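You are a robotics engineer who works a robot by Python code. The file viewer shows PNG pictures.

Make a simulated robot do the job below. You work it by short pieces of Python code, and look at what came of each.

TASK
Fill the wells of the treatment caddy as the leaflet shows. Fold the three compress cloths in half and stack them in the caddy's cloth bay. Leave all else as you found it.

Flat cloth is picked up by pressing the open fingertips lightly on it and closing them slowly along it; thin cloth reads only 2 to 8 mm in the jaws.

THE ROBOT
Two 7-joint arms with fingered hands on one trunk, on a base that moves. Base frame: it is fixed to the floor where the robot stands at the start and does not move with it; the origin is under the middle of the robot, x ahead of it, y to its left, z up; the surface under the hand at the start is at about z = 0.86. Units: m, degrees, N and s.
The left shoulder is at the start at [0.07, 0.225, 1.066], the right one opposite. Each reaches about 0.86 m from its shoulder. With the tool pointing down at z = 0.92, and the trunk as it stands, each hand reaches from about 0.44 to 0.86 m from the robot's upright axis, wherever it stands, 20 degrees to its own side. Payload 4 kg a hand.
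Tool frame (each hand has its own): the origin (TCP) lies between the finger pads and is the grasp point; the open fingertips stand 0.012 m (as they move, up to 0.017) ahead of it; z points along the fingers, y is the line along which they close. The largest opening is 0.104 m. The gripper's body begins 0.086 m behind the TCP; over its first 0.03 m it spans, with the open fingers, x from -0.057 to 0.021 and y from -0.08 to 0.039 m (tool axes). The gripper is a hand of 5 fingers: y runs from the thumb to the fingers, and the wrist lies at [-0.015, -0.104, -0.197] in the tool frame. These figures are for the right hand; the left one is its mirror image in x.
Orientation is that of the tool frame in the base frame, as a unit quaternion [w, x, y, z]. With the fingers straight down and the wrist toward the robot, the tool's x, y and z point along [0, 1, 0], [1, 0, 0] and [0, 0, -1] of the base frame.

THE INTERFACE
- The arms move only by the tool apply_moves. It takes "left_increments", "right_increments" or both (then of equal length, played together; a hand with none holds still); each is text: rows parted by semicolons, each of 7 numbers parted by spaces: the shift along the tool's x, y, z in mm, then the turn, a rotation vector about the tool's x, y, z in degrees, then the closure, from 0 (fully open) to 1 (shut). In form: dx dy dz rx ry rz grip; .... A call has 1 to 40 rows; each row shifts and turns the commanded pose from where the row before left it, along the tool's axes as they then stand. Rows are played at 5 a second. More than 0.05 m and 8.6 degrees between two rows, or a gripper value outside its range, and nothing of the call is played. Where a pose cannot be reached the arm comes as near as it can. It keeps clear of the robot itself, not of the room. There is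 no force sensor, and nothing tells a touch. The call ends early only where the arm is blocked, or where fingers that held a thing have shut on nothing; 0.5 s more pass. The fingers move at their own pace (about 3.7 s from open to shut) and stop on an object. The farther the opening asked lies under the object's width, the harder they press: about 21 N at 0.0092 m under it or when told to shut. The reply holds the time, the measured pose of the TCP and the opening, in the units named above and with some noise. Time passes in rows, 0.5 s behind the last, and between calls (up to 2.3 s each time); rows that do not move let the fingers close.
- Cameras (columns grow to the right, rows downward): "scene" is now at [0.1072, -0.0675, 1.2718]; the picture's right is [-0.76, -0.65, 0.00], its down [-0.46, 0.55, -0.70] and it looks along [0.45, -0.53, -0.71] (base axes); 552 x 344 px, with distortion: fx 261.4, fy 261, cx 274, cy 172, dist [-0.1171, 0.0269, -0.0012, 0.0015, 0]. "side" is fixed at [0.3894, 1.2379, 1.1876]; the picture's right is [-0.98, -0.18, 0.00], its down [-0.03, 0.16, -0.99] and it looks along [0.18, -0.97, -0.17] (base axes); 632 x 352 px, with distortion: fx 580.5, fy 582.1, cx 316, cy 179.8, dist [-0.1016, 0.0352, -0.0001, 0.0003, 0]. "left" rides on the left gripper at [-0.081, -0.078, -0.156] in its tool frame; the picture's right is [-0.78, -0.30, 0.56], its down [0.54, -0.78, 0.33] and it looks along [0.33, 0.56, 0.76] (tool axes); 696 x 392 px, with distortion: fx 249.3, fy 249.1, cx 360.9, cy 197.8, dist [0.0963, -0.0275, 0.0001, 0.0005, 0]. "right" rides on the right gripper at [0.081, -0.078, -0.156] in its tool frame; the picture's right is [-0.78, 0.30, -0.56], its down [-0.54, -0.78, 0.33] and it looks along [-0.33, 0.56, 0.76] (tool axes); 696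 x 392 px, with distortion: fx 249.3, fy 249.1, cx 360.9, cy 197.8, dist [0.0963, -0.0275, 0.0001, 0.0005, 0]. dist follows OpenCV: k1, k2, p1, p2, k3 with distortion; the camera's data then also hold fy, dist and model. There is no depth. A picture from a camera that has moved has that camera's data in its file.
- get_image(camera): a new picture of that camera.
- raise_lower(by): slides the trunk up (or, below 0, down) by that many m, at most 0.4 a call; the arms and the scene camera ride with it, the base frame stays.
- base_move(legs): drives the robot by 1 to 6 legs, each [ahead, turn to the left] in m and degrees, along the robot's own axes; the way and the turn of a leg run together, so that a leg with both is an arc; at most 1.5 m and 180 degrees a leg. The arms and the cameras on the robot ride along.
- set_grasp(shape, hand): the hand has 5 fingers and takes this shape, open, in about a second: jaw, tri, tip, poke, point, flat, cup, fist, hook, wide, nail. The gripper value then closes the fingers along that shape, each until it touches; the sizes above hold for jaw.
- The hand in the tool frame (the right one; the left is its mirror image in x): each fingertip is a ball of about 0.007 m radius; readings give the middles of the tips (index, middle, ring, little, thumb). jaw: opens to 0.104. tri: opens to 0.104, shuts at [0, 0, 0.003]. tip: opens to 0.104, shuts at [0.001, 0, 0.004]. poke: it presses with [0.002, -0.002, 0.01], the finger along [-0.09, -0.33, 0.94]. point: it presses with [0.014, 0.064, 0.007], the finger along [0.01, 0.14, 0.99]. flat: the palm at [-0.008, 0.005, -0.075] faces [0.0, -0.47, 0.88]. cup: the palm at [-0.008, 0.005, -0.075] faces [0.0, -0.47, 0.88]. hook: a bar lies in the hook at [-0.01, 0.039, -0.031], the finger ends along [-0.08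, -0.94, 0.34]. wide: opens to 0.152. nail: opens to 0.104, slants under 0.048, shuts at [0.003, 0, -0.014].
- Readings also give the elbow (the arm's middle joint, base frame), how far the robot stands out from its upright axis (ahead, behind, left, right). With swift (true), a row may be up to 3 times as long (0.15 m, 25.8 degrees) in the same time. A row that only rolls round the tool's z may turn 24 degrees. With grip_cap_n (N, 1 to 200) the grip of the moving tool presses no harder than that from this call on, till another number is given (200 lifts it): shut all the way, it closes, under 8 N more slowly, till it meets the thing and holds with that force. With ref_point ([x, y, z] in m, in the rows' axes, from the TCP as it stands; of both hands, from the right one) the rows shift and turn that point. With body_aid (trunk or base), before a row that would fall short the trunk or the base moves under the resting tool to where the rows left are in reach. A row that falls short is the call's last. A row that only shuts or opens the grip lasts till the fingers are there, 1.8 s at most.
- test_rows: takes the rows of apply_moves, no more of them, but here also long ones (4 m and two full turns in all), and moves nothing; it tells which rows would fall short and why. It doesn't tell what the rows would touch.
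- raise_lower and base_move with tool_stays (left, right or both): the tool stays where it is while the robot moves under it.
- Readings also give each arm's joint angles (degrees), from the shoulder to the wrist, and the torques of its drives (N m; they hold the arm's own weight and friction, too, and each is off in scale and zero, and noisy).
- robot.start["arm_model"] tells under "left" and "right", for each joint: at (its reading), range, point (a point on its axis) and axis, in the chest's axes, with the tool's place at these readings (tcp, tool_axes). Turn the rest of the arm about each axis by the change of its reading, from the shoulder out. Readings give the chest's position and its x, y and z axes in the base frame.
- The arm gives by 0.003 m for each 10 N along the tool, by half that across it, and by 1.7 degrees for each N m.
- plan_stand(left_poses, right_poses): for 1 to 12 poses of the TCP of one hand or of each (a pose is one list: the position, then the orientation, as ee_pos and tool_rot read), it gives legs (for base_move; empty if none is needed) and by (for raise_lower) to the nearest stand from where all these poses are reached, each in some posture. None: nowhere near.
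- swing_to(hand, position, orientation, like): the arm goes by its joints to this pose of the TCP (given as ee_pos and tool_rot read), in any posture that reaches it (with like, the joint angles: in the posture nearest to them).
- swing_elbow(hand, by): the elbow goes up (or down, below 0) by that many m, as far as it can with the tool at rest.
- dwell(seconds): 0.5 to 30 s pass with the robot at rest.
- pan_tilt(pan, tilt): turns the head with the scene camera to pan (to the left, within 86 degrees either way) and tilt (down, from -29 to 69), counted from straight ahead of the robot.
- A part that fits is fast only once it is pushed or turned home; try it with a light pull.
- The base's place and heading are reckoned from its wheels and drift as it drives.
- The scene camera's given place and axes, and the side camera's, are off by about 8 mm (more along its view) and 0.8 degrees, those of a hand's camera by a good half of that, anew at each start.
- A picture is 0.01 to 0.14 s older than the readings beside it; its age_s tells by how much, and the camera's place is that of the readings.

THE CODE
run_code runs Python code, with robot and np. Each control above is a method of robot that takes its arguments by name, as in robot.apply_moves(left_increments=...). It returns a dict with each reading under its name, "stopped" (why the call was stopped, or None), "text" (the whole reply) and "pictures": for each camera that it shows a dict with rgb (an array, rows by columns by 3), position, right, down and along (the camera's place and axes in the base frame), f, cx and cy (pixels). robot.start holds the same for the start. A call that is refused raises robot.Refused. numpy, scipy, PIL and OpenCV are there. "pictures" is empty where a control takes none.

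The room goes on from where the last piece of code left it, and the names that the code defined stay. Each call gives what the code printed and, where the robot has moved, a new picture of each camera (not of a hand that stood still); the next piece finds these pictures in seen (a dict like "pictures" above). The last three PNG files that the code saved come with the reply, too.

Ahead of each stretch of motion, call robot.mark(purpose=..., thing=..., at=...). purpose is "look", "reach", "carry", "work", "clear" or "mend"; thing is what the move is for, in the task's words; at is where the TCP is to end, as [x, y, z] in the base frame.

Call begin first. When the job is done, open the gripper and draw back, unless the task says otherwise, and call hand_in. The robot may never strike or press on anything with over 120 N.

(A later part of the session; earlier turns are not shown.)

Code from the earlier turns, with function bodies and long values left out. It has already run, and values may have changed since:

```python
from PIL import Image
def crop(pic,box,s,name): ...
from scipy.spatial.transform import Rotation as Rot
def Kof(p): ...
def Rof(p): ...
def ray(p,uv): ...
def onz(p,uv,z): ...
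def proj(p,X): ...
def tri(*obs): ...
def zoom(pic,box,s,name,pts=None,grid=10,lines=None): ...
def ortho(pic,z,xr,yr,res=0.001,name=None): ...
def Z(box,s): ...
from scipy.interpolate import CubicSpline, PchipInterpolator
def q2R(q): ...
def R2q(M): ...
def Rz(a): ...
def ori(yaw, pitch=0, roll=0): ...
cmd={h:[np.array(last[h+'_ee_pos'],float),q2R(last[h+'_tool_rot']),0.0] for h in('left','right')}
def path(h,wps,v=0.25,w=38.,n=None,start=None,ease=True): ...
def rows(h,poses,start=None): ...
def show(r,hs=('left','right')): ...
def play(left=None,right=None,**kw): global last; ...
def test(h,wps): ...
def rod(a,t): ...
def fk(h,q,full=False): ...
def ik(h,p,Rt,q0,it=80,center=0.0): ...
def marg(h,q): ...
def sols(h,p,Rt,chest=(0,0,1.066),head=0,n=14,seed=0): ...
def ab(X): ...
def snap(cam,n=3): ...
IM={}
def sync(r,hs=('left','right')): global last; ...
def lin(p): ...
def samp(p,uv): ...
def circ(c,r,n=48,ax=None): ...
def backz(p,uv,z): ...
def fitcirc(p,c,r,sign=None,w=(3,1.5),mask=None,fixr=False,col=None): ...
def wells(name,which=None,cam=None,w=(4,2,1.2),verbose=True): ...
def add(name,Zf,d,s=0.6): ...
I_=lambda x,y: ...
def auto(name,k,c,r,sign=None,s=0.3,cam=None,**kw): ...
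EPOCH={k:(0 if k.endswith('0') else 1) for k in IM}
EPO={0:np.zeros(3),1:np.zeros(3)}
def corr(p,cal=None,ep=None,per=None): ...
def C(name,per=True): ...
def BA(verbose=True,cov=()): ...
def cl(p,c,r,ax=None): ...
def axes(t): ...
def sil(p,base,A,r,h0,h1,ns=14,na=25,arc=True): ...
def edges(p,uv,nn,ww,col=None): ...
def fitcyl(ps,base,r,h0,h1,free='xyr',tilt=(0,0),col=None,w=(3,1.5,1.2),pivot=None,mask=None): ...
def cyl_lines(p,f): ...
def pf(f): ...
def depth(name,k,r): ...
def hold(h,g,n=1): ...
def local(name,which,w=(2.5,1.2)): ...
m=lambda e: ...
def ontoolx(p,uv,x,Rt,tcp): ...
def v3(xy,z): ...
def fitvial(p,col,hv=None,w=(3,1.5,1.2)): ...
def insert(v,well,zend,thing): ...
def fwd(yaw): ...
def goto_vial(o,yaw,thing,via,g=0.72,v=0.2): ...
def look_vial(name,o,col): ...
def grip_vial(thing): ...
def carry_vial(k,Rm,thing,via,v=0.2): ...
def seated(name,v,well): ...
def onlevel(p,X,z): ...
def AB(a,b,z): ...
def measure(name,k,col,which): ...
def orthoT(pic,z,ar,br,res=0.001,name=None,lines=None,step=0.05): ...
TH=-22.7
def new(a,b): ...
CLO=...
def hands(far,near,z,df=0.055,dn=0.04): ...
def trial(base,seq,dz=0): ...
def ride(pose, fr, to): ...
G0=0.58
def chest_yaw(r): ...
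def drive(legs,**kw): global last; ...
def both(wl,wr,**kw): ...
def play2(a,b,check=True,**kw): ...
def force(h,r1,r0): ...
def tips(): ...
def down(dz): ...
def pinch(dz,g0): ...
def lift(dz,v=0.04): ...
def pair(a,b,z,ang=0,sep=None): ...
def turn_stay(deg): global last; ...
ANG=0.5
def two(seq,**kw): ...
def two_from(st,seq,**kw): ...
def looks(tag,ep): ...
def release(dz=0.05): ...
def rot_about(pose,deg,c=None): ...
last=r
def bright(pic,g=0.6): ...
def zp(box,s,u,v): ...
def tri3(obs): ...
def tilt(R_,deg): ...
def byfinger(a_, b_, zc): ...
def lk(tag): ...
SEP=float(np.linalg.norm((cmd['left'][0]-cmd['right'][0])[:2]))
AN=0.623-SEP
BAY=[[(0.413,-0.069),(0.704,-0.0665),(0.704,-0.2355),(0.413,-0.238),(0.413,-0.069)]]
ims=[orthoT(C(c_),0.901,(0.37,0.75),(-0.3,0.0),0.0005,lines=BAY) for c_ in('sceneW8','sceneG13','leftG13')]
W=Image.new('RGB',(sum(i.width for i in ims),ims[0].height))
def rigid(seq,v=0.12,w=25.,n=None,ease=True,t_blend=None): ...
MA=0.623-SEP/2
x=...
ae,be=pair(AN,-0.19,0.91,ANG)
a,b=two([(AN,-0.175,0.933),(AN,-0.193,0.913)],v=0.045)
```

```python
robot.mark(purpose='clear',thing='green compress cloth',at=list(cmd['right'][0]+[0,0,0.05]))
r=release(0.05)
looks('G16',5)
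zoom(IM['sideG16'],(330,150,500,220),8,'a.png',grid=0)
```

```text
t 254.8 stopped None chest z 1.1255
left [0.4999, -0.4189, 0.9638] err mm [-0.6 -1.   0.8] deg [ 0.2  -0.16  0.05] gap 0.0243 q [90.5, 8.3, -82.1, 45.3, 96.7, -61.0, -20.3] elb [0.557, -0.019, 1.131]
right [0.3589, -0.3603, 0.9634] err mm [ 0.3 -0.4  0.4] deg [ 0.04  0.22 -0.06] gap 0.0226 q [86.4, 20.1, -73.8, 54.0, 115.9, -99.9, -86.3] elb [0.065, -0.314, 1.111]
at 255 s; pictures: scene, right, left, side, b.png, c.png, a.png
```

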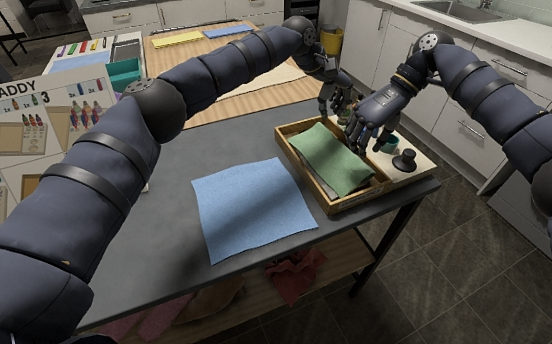

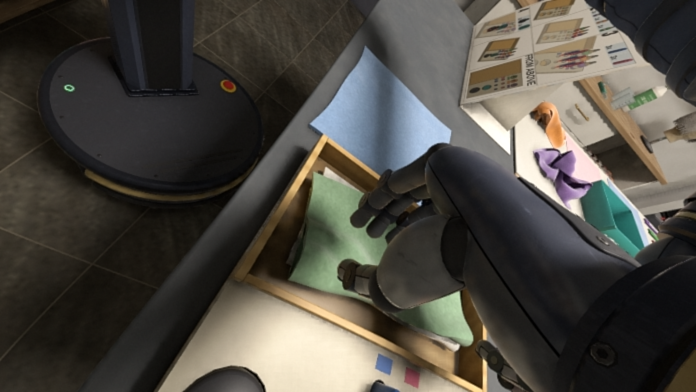

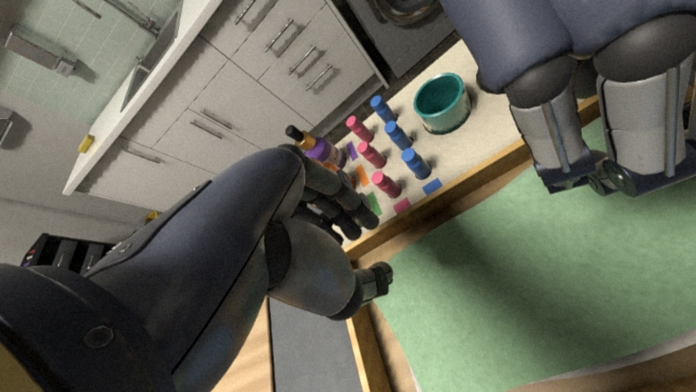

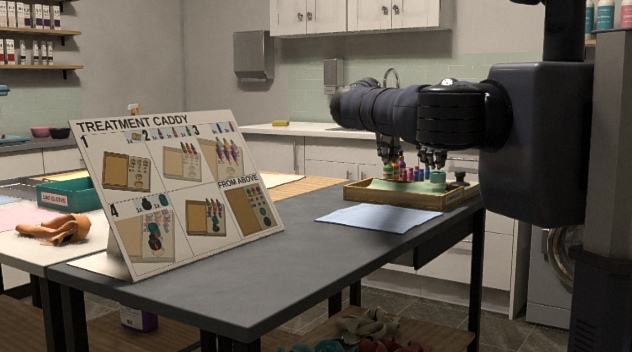

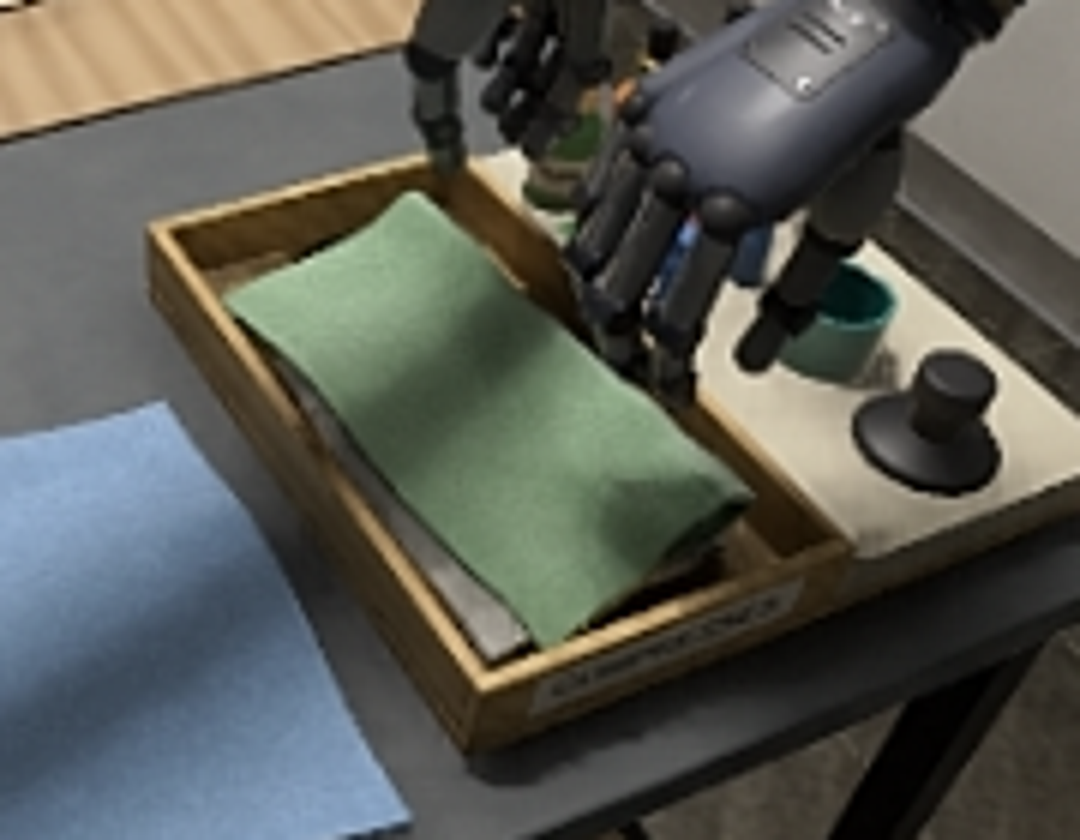

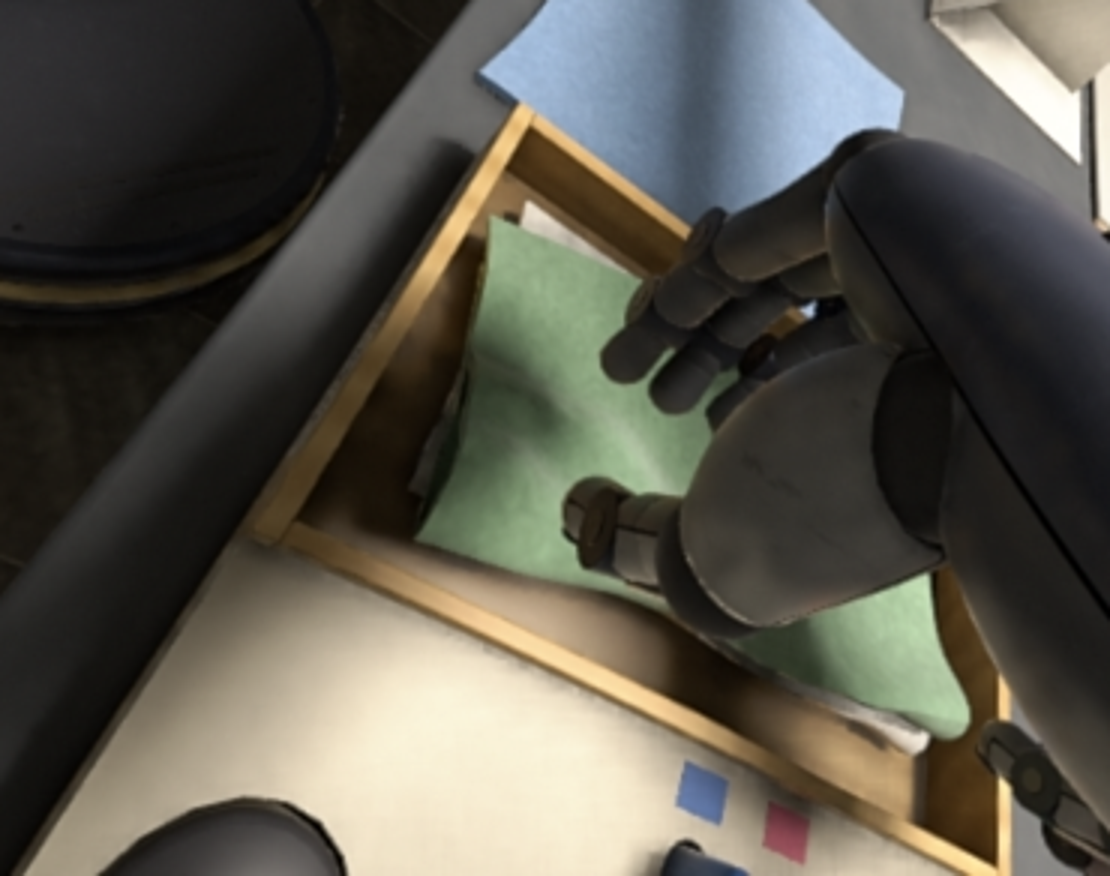

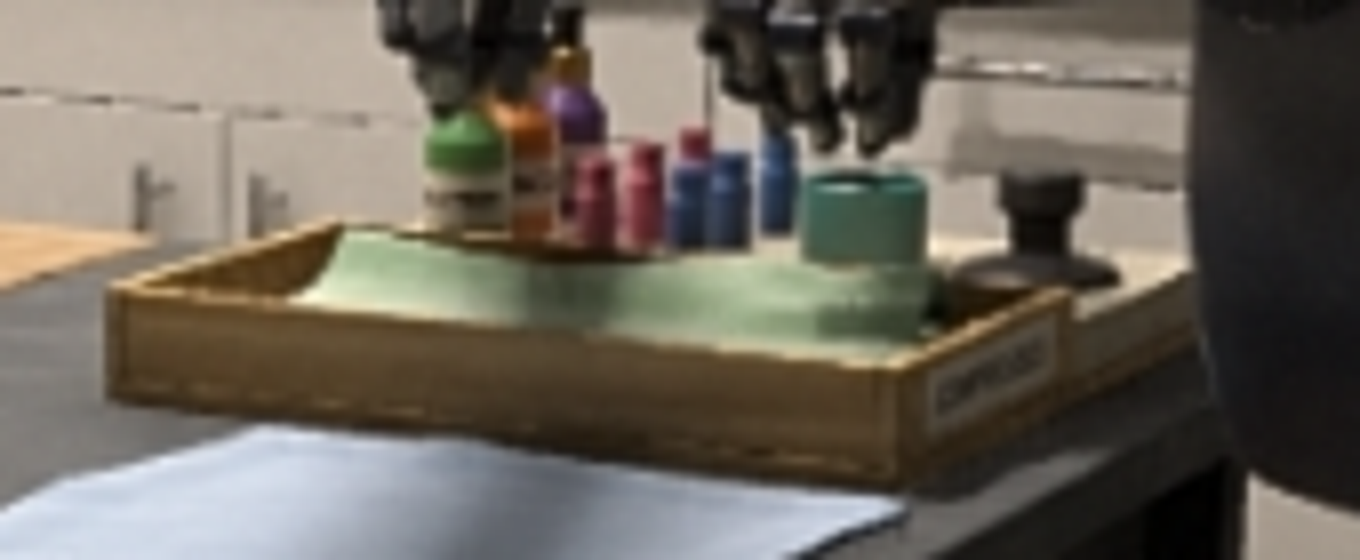

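```python
bS,bR,bD=(250,90),(150,100),(330,150)
P={'far fold':(zp(bR,3,962,722),zp(bS,6,415,195),zp(bD,8,345,232)),'near fold':(zp(bR,3,418,540),zp(bS,6,752,496),zp(bD,8,940,272)),'near free':(zp(bR,3,490,217),zp(bS,6,545,648),None),'white near free':(zp(bR,3,527,202),zp(bS,6,492,660),None)}
for k,(r_,s_,d_) in P.items():
    X,e=tri3([('rightG16',r_),('sceneG16',s_)]+([('sideG16',d_)] if d_ else [])); print(k,ab(X).round(4),round(e,1))
IM['sG16']=snap('scene',6); EPOCH['sG16']=5
orthoT(C('sG16'),0.864,(0.37,0.67),(-0.08,0.22),0.0003,'a.png',lines=[CLO['blue']])
ims=[orthoT(C(c_+'G16'),0.892,(0.39,0.73),(-0.26,-0.04),0.0005,lines=BAY) for c_ in('scene','left','right')]
W=Image.new('RGB',(sum(i.width for i in ims),ims[0].height)); x=0
for i in ims: W.paste(i,(x,0)); x+=i.width
W.save('b.png')
orthoT(C('leftG13'),0.864,(0.37,0.67),(-0.08,0.22),0.0003,'c.png',lines=[CLO['blue']])
```

```text
far fold [ 0.6691 -0.1929  0.9073] 1.0
near fold [ 0.4518 -0.2234  0.9016] 1.5
near free [ 0.4265 -0.1112  0.8875] 0.6
white near free [ 0.4356 -0.0928  0.8829] 0.5
at 255 s; pictures: a.png, b.png, c.png
```

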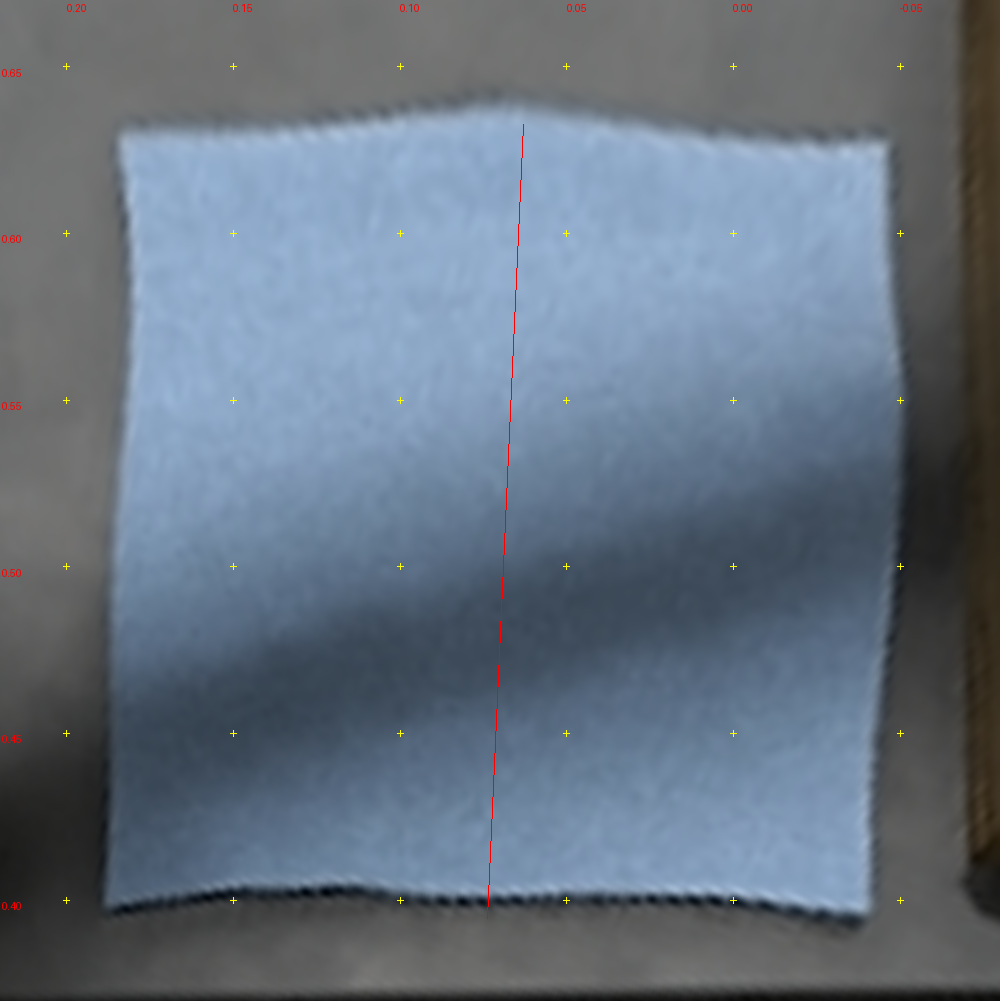

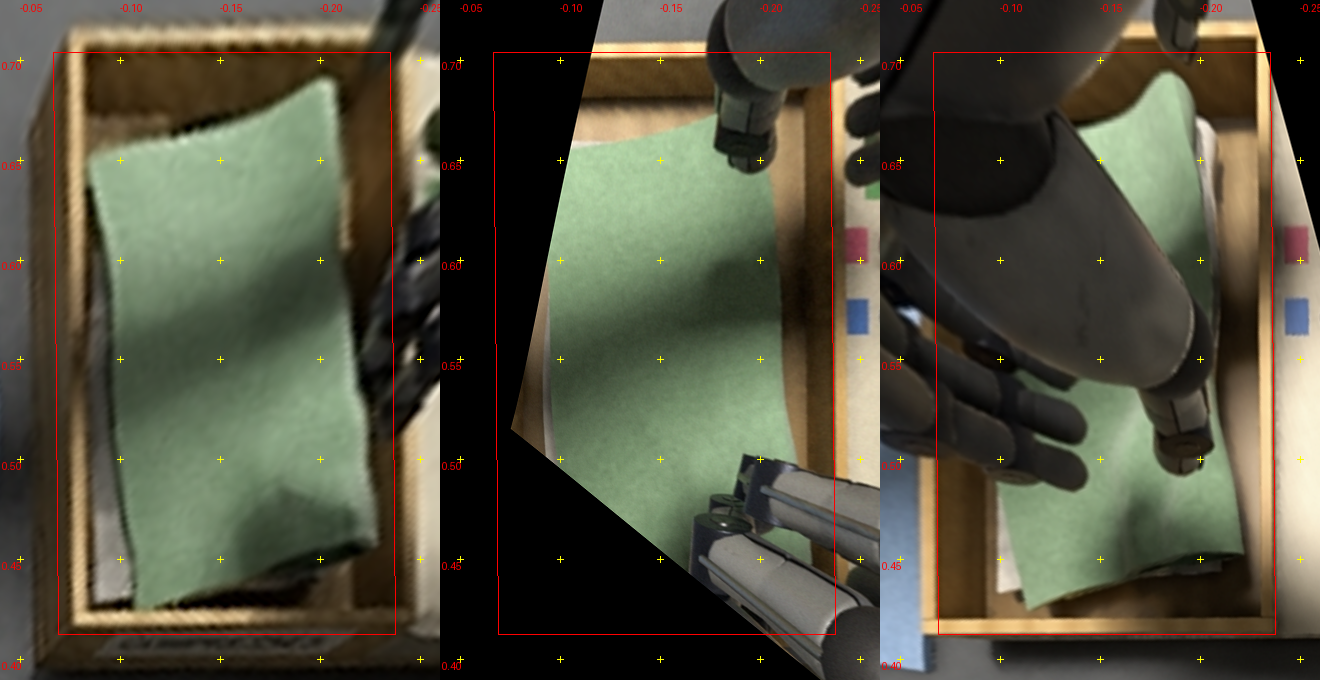

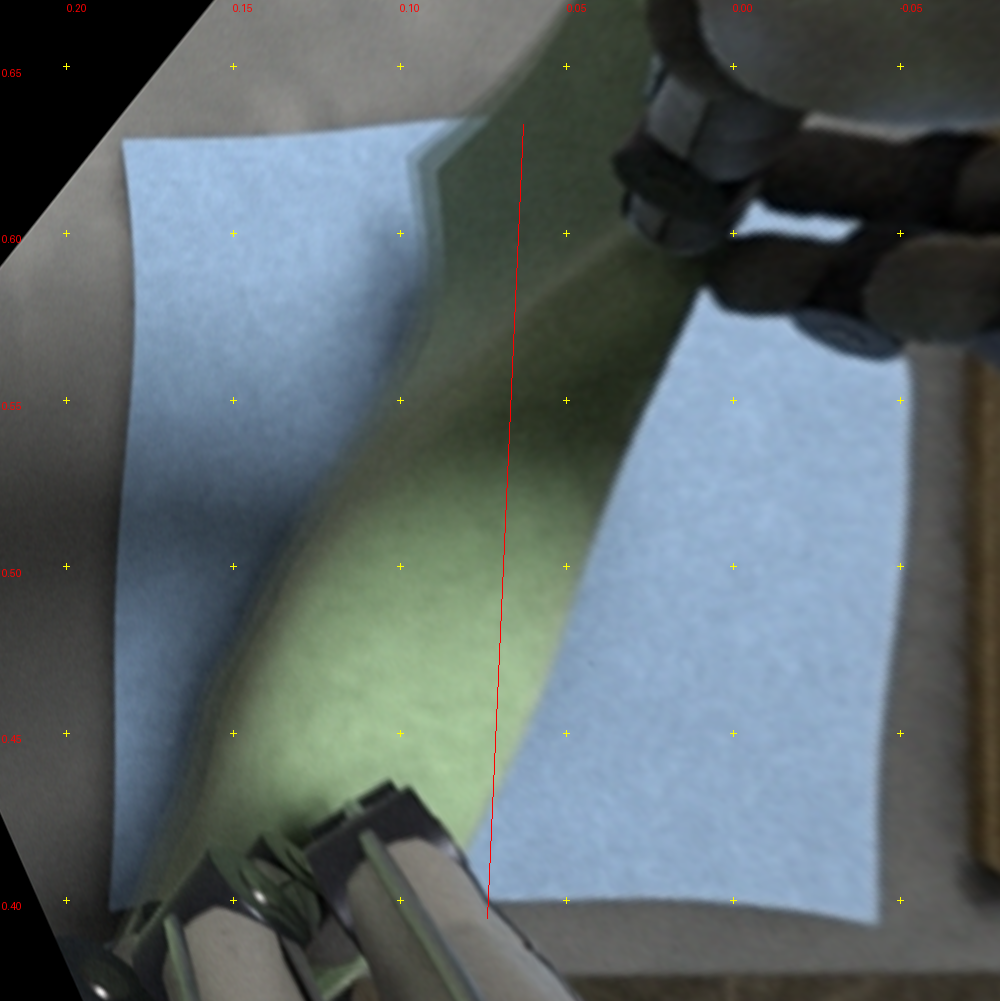

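```python
for h in('left','right'): cmd[h][0]=0.5*(cmd[h][0]+np.array(last[h+'_ee_pos'],float))
bl,br_=np.array([0.580,0.0655]),np.array([0.428,0.072])
angB=np.degrees(np.arctan2(bl[1]-br_[1],bl[0]-br_[0])); print(angB)
RLb=ori(TH+angB-90); RRb=tilt(ori(TH+angB+90),-0.8)
robot.mark(purpose='reach',thing='blue compress cloth',at=list(AB(*br_,0.874)))
wl=[(AB(0.600,-0.03,0.962),RLb,G0),(AB(0.582,0.055,0.925),RLb,G0),(AB(*bl,0.895),RLb,G0)]
wr=[(AB(0.447,-0.025,0.962),RRb,G0),(AB(0.430,0.061,0.925),RRb,G0),(AB(*br_,0.895),RRb,G0)]
a,b=both(wl,wr,v=0.16)
a+=[(AB(*bl,z),RLb,G0) for z in(0.886,0.880)]; b+=[(AB(*br_,z),RRb,G0) for z in(0.886,0.880)]
r0=play2(a,b)
for c_ in('left','right','scene'): IM[c_+'B1']=snap(c_,3); EPOCH[c_+'B1']=5
ims=[orthoT(C(c_+'B1'),0.864,(0.37,0.66),(-0.07,0.21),0.0005,lines=[(bl,br_)]) for c_ in('scene','left','right')]
W=Image.new('RGB',(sum(i.width for i in ims),ims[0].height)); x=0
for i in ims: W.paste(i,(x,0)); x+=i.width
W.save('a.png'); tips()
print(ab(np.array(last['left_ee_pos'])),ab(np.array(last['right_ee_pos'])))
```

```text
-2.4486565838244134
t 258.1 stopped None chest z 1.1247
left [0.56, -0.1637, 0.8799] err mm [-0.3 -0.3 -0.1] deg [-0.19 -0.31  0.19] gap 0.0429 q [81.4, 57.9, -87.5, 106.7, 90.6, -50.1, -11.0] elb [0.686, 0.227, 1.097]
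right [0.4218, -0.0993, 0.8798] err mm [-0.8 -0.6 -0.2] deg [0.17 0.14 0.33] gap 0.0422 q [75.7, 13.8, -81.3, 94.1, 103.9, -69.4, -47.9] elb [0.095, -0.295, 1.048]
left [[-0.0058, 0.0279, 0.0039], [0.0113, 0.0295, 0.0045], [-0.0005, -0.0299, 0.0027]]
right [[0.0061, 0.0285, 0.0038], [-0.0106, 0.0299, 0.0035], [-0.0005, -0.0297, 0.0035]]
[0.5798 0.0651 0.8799] [0.4274 0.0712 0.8798]
at 258 s; pictures: scene, right, left, side, a.png
```

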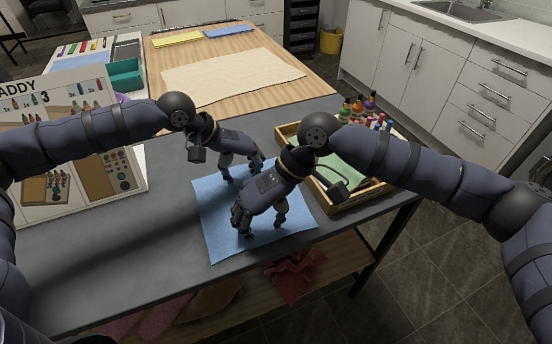

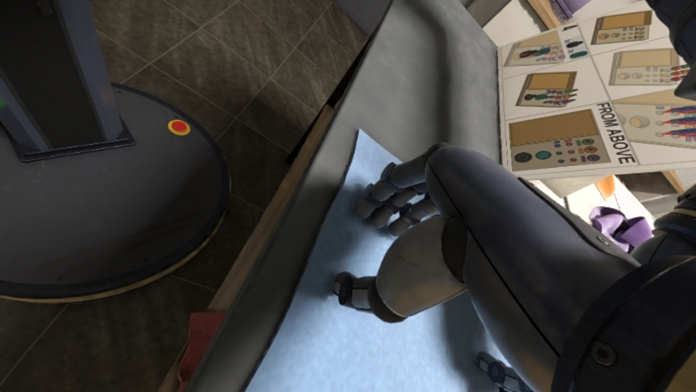

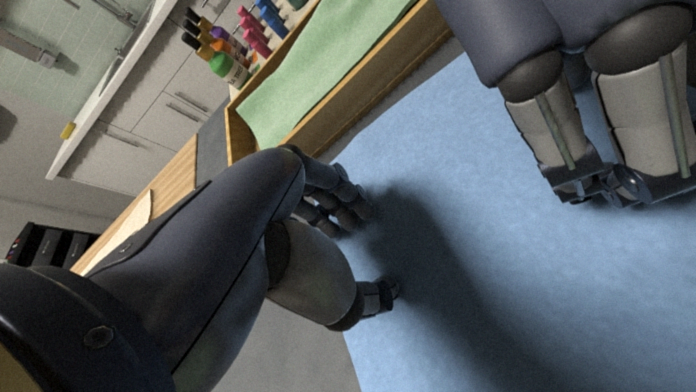

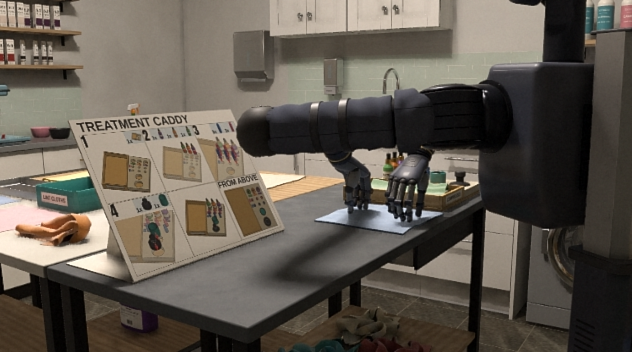

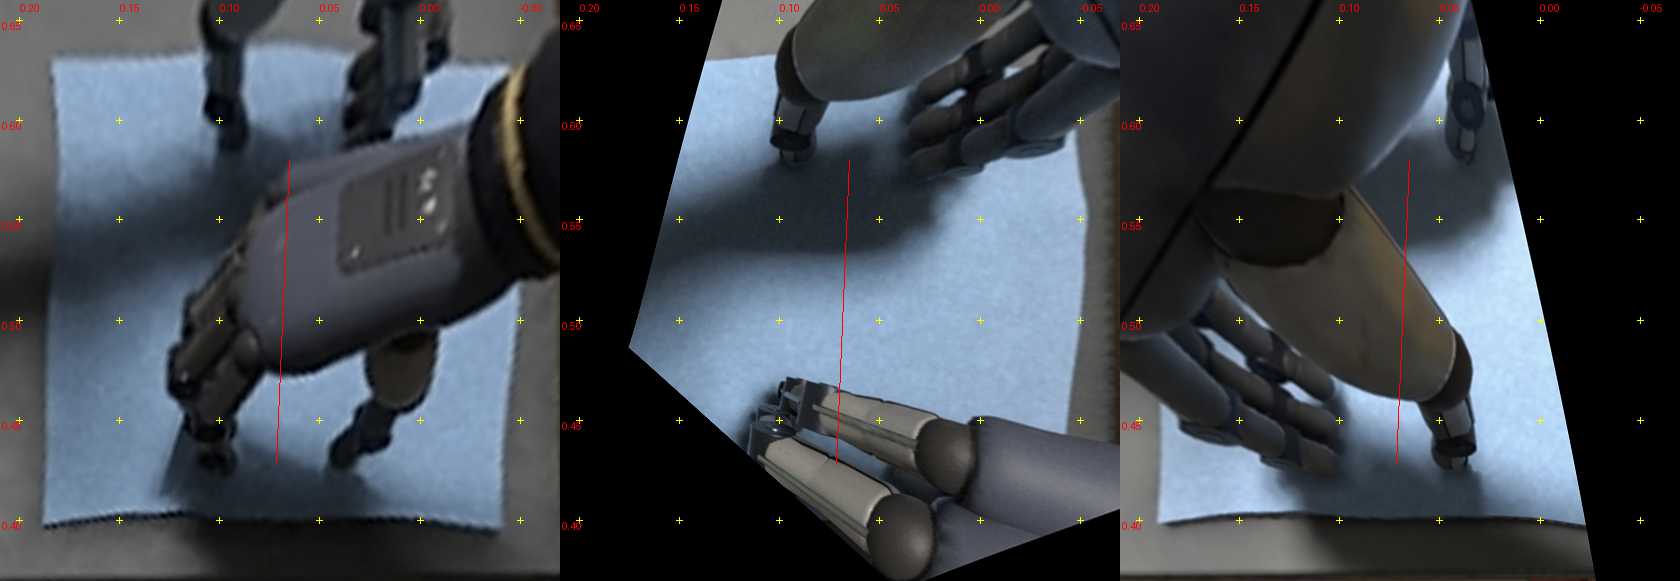

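```python
r1=down(0.0062)
for h in('left','right'): print(h,force(h,r1,r0).round(1))
tips()
```

```text
t 258.7 stopped None chest z 1.1248
left [0.5602, -0.1637, 0.8748] err mm [-0.1 -0.3  1. ] deg [-0.16 -0.2   0.19] gap 0.043 q [80.8, 57.9, -87.7, 106.6, 90.2, -49.5, -11.2] elb [0.686, 0.227, 1.095]
right [0.4219, -0.0993, 0.8751] err mm [-0.7 -0.6  1.3] deg [0.17 0.14 0.33] gap 0.0424 q [75.2, 13.8, -81.5, 93.9, 103.5, -69.2, -48.3] elb [0.095, -0.294, 1.045]
left [-0.4  0.3  2. ]
right [-0.5 -1.6  3.4]
left [[-0.0058, 0.0279, 0.0039], [0.0113, 0.0295, 0.0045], [-0.0005, -0.0299, 0.0027]]
right [[0.0061, 0.0285, 0.0038], [-0.0106, 0.0299, 0.0035], [-0.0005, -0.0297, 0.0035]]
at 259 s; pictures: scene, right, left, side
```

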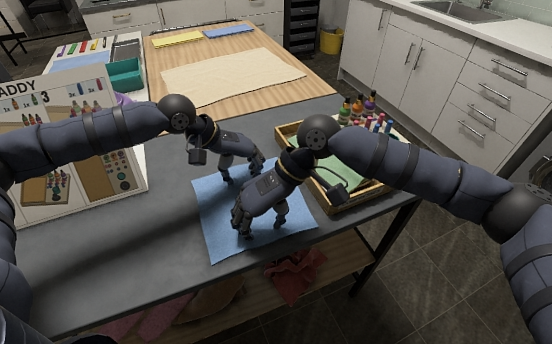

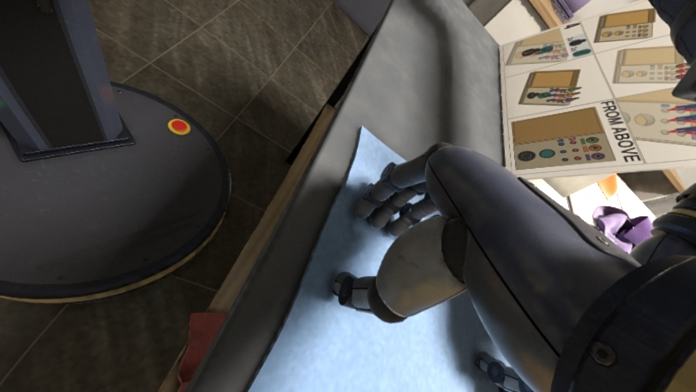

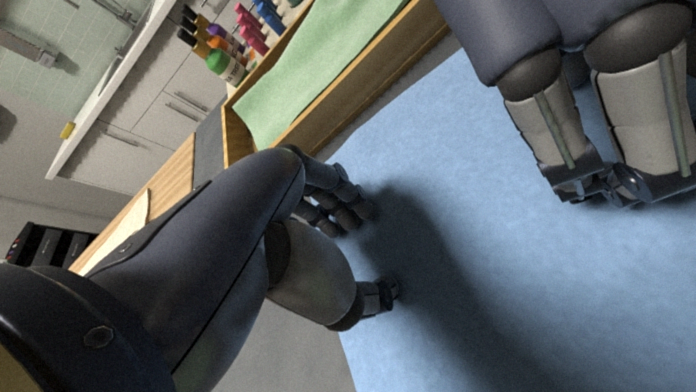

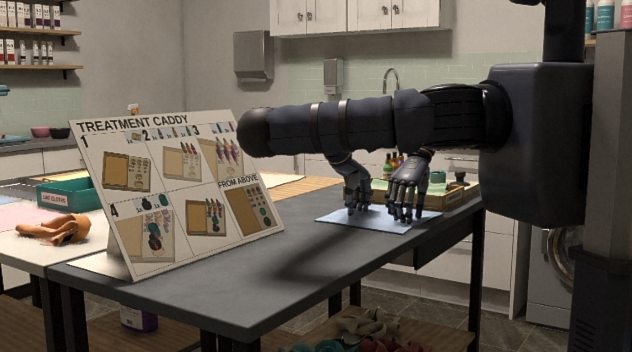

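```python
robot.mark(purpose='work',thing='blue compress cloth: pinch its middle line and lift it so that it folds in half',at=list(AB(*br_,1.01)))
pL=cmd['left'][0]-[0,0,0.001]; pR=cmd['right'][0]-[0,0,0.0003]
gs=[G0]+list(np.arange(G0+0.03,0.77,0.03))
r=play(left=[(pL,RLb,g) for g in gs],right=[(pR,RRb,g) for g in gs],grip_cap_n=15); tips()
def lkb(tag):
    for c_ in('left','right','scene','side'): IM[c_+tag]=snap(c_,3); EPOCH[c_+tag]=5
    zoom(bright(IM['right'+tag]),(220,110,520,392),3,'a.png',grid=0)
    zoom(bright(IM['left'+tag]),(300,100,696,392),3,'b.png',grid=0)
    A=Image.fromarray(bright(IM['side'+tag],0.9)['rgb']).crop((300,150,460,245)).resize((1120,665),Image.BICUBIC)
    B=Image.fromarray(bright(IM['scene'+tag],0.8)['rgb']).crop((175,140,335,275)).resize((1120,945),Image.BICUBIC)
    W=Image.new('RGB',(1120,1610)); W.paste(A,(0,0)); W.paste(B,(0,665)); W.save('c.png')
lkb('B2')
```

```text
t 260.8 stopped None chest z 1.1248
left [0.5597, -0.1641, 0.8739] err mm [-0.6 -0.7  1.1] deg [-0.27 -0.17  0.19] gap 0.0219 q [80.7, 57.8, -87.7, 106.5, 90.1, -49.3, -11.2] elb [0.686, 0.227, 1.094]
right [0.4217, -0.099, 0.8744] err mm [-0.9 -0.3  0.9] deg [0.17 0.14 0.33] gap 0.0208 q [75.1, 13.8, -81.5, 93.9, 103.5, -69.1, -48.3] elb [0.095, -0.294, 1.044]
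left [[-0.0067, 0.0156, 0.0023], [0.0112, 0.0193, 0.0031], [-0.0007, -0.009, 0.0005]]
right [[0.0054, 0.0157, 0.0035], [-0.011, 0.0191, 0.005], [-0.0005, -0.0137, 0.0021]]
at 261 s; pictures: scene, right, left, side, a.png, b.png, c.png
```

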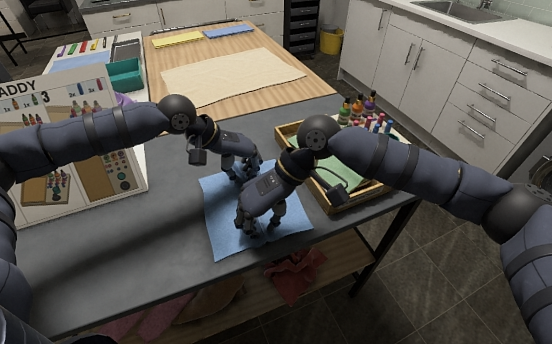

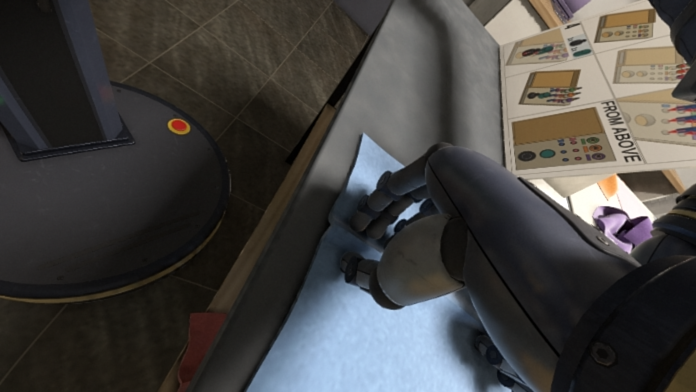

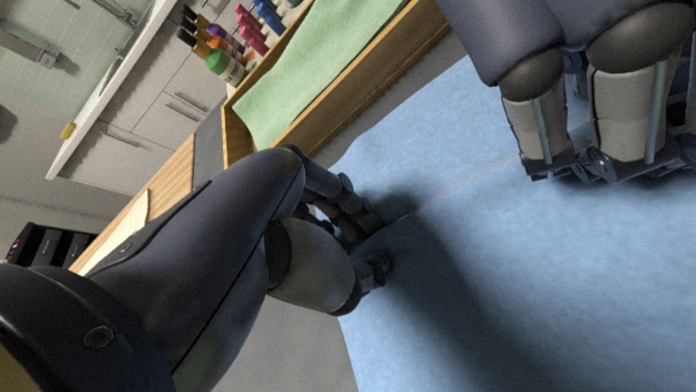

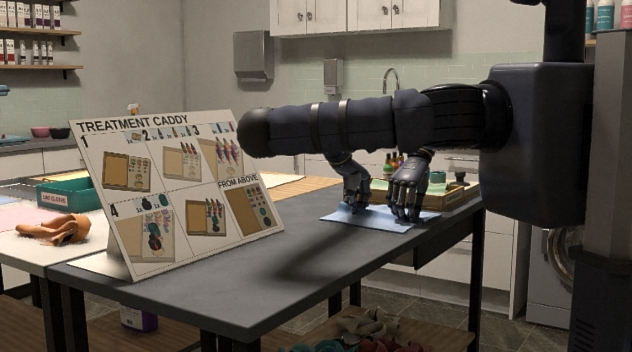

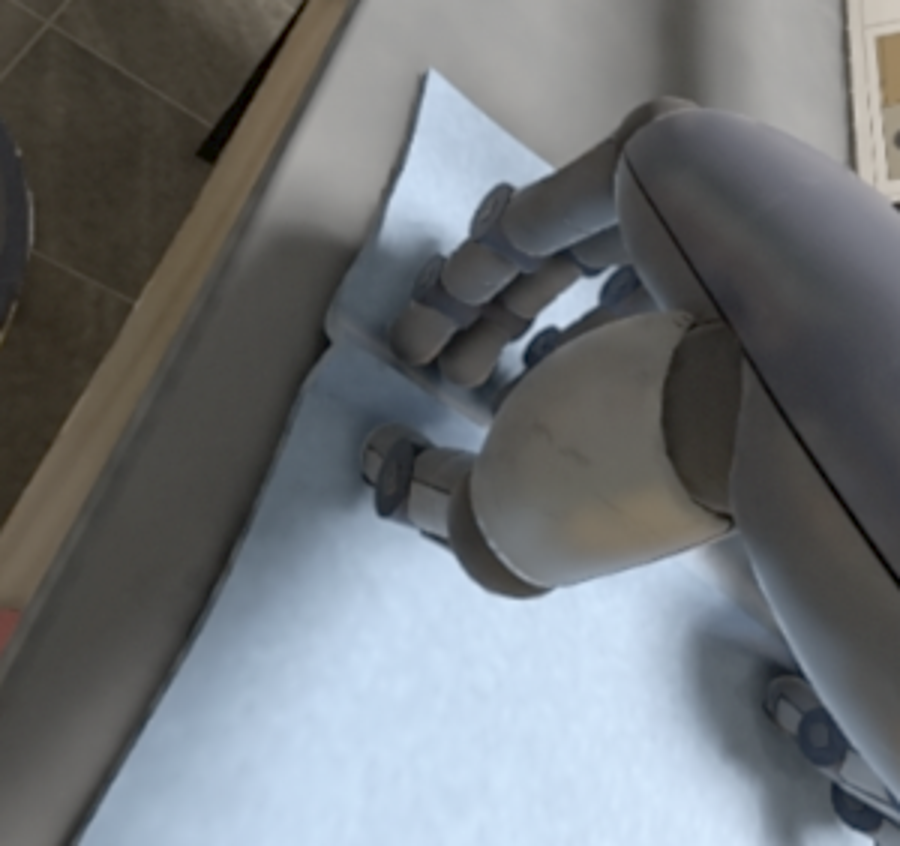

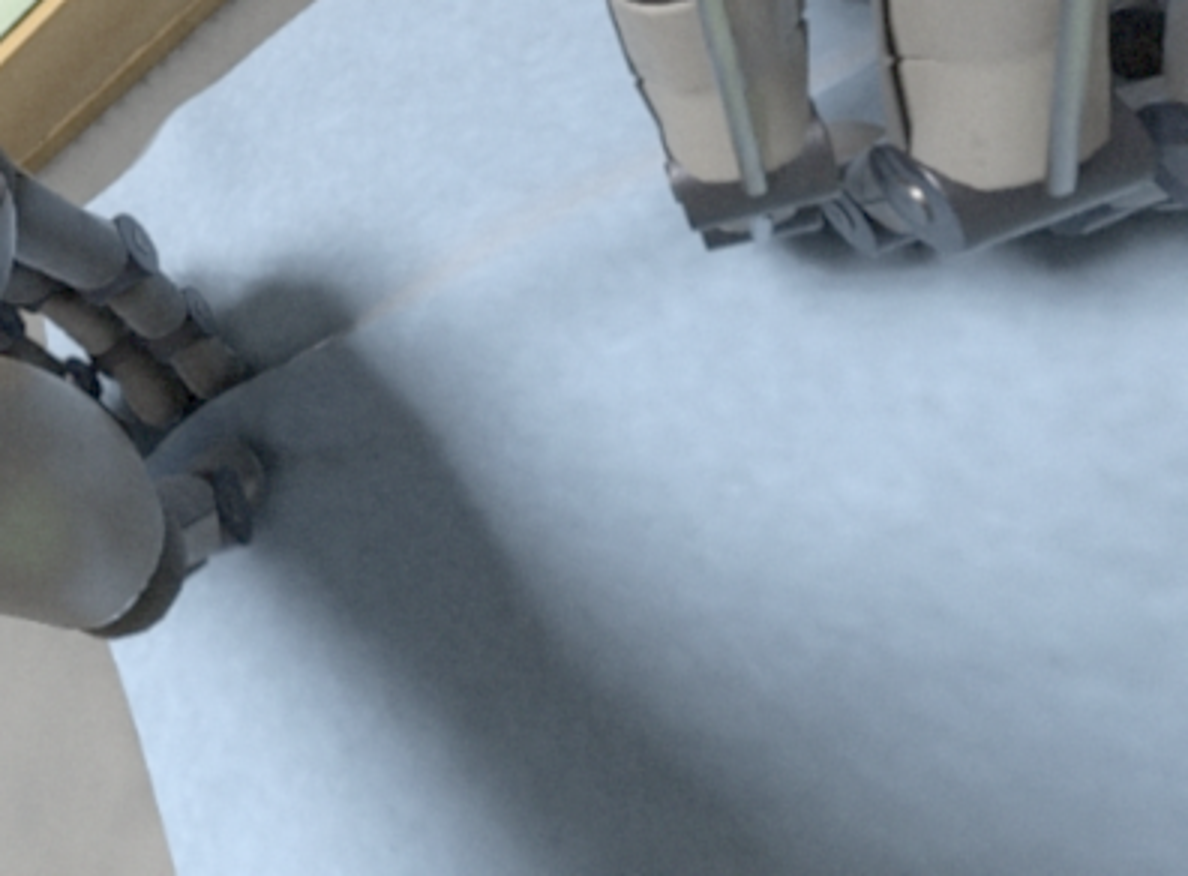

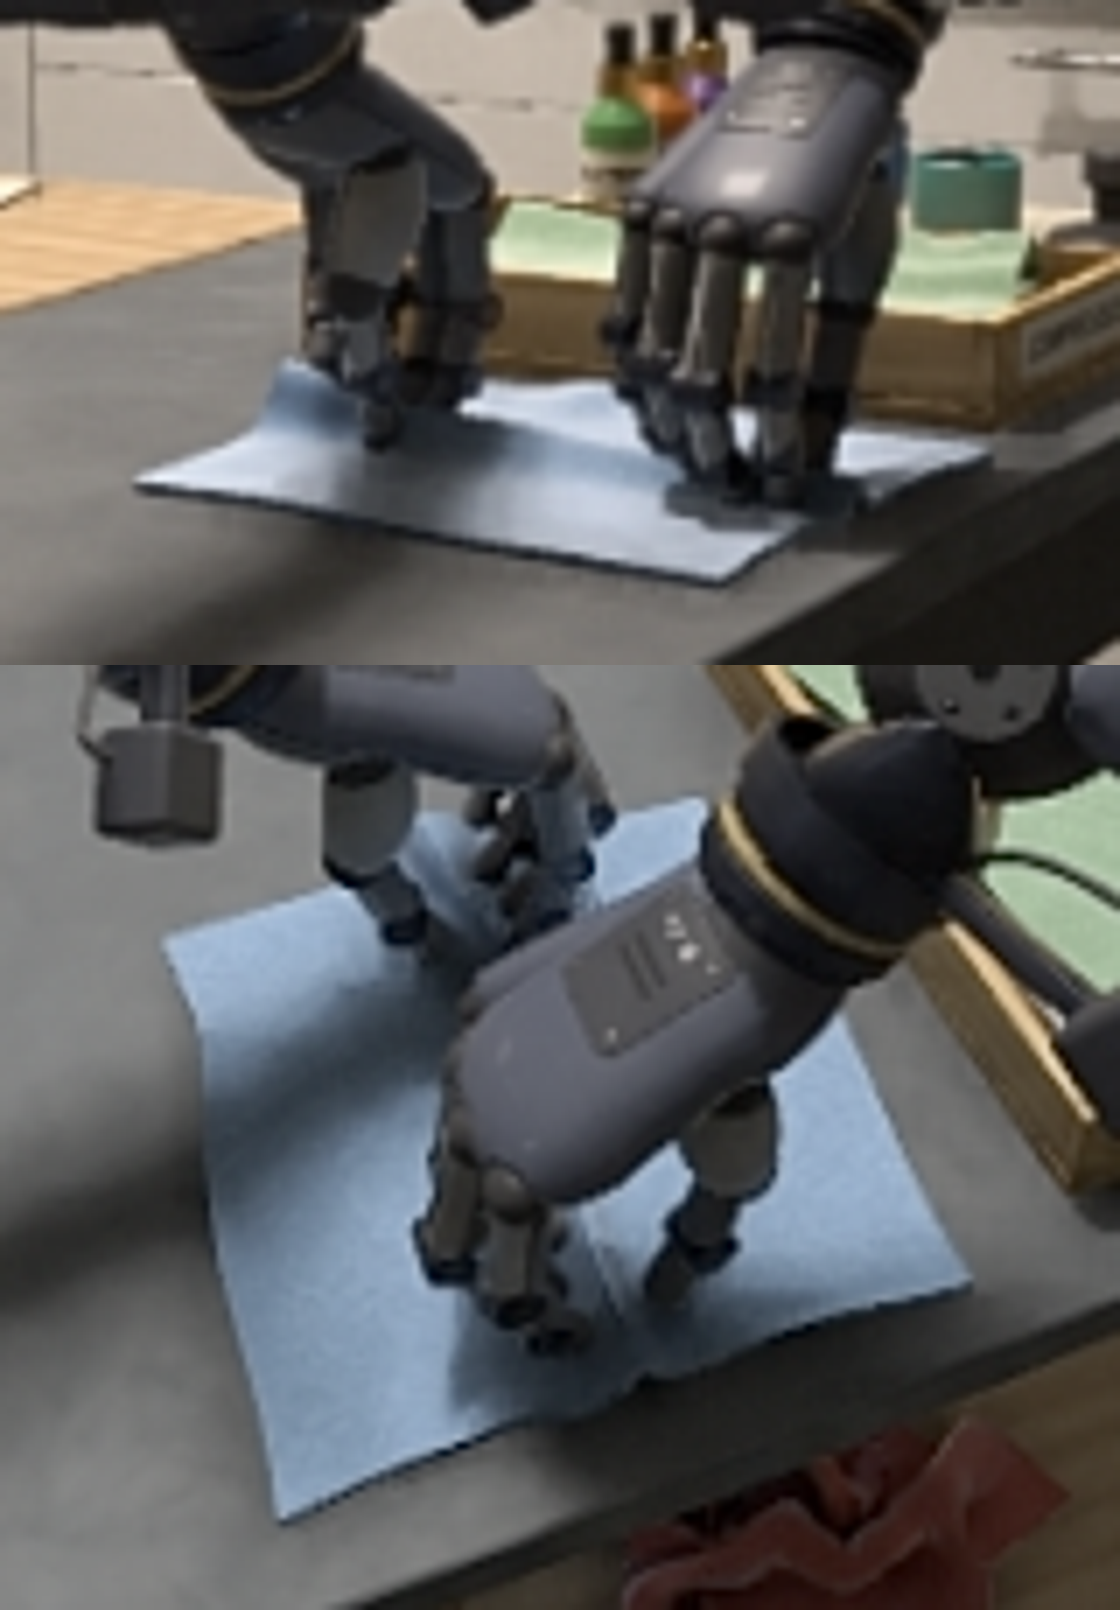

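```python
gs=(0.79,0.82,0.85,0.88,1.0,1.0)
r=play(left=[(pL,RLb,g) for g in gs],right=[(pR-[0,0,0.0003],RRb,g) for g in gs],grip_cap_n=15); tips()
lkb('B3')
```

```text
t 263.0 stopped None chest z 1.1248
left [0.5598, -0.1638, 0.8741] err mm [-0.5 -0.4  1.3] deg [-0.16 -0.2   0.19] gap 0.0131 q [80.7, 57.8, -87.7, 106.5, 90.1, -49.4, -11.2] elb [0.686, 0.227, 1.095]
right [0.4214, -0.0991, 0.8737] err mm [-1.2 -0.4  0.5] deg [0.17 0.14 0.33] gap 0.0123 q [75.1, 13.8, -81.6, 93.9, 103.4, -69.1, -48.3] elb [0.095, -0.294, 1.044]
left [[-0.0055, 0.0114, 0.0037], [0.0108, 0.0137, 0.0028], [-0.0011, -0.0062, 0.0003]]
right [[0.0063, 0.0109, 0.004], [-0.0118, 0.0114, 0.0022], [0.0011, -0.0044, 0.0001]]
at 263 s; pictures: scene, right, left, side, a.png, b.png, c.png
```

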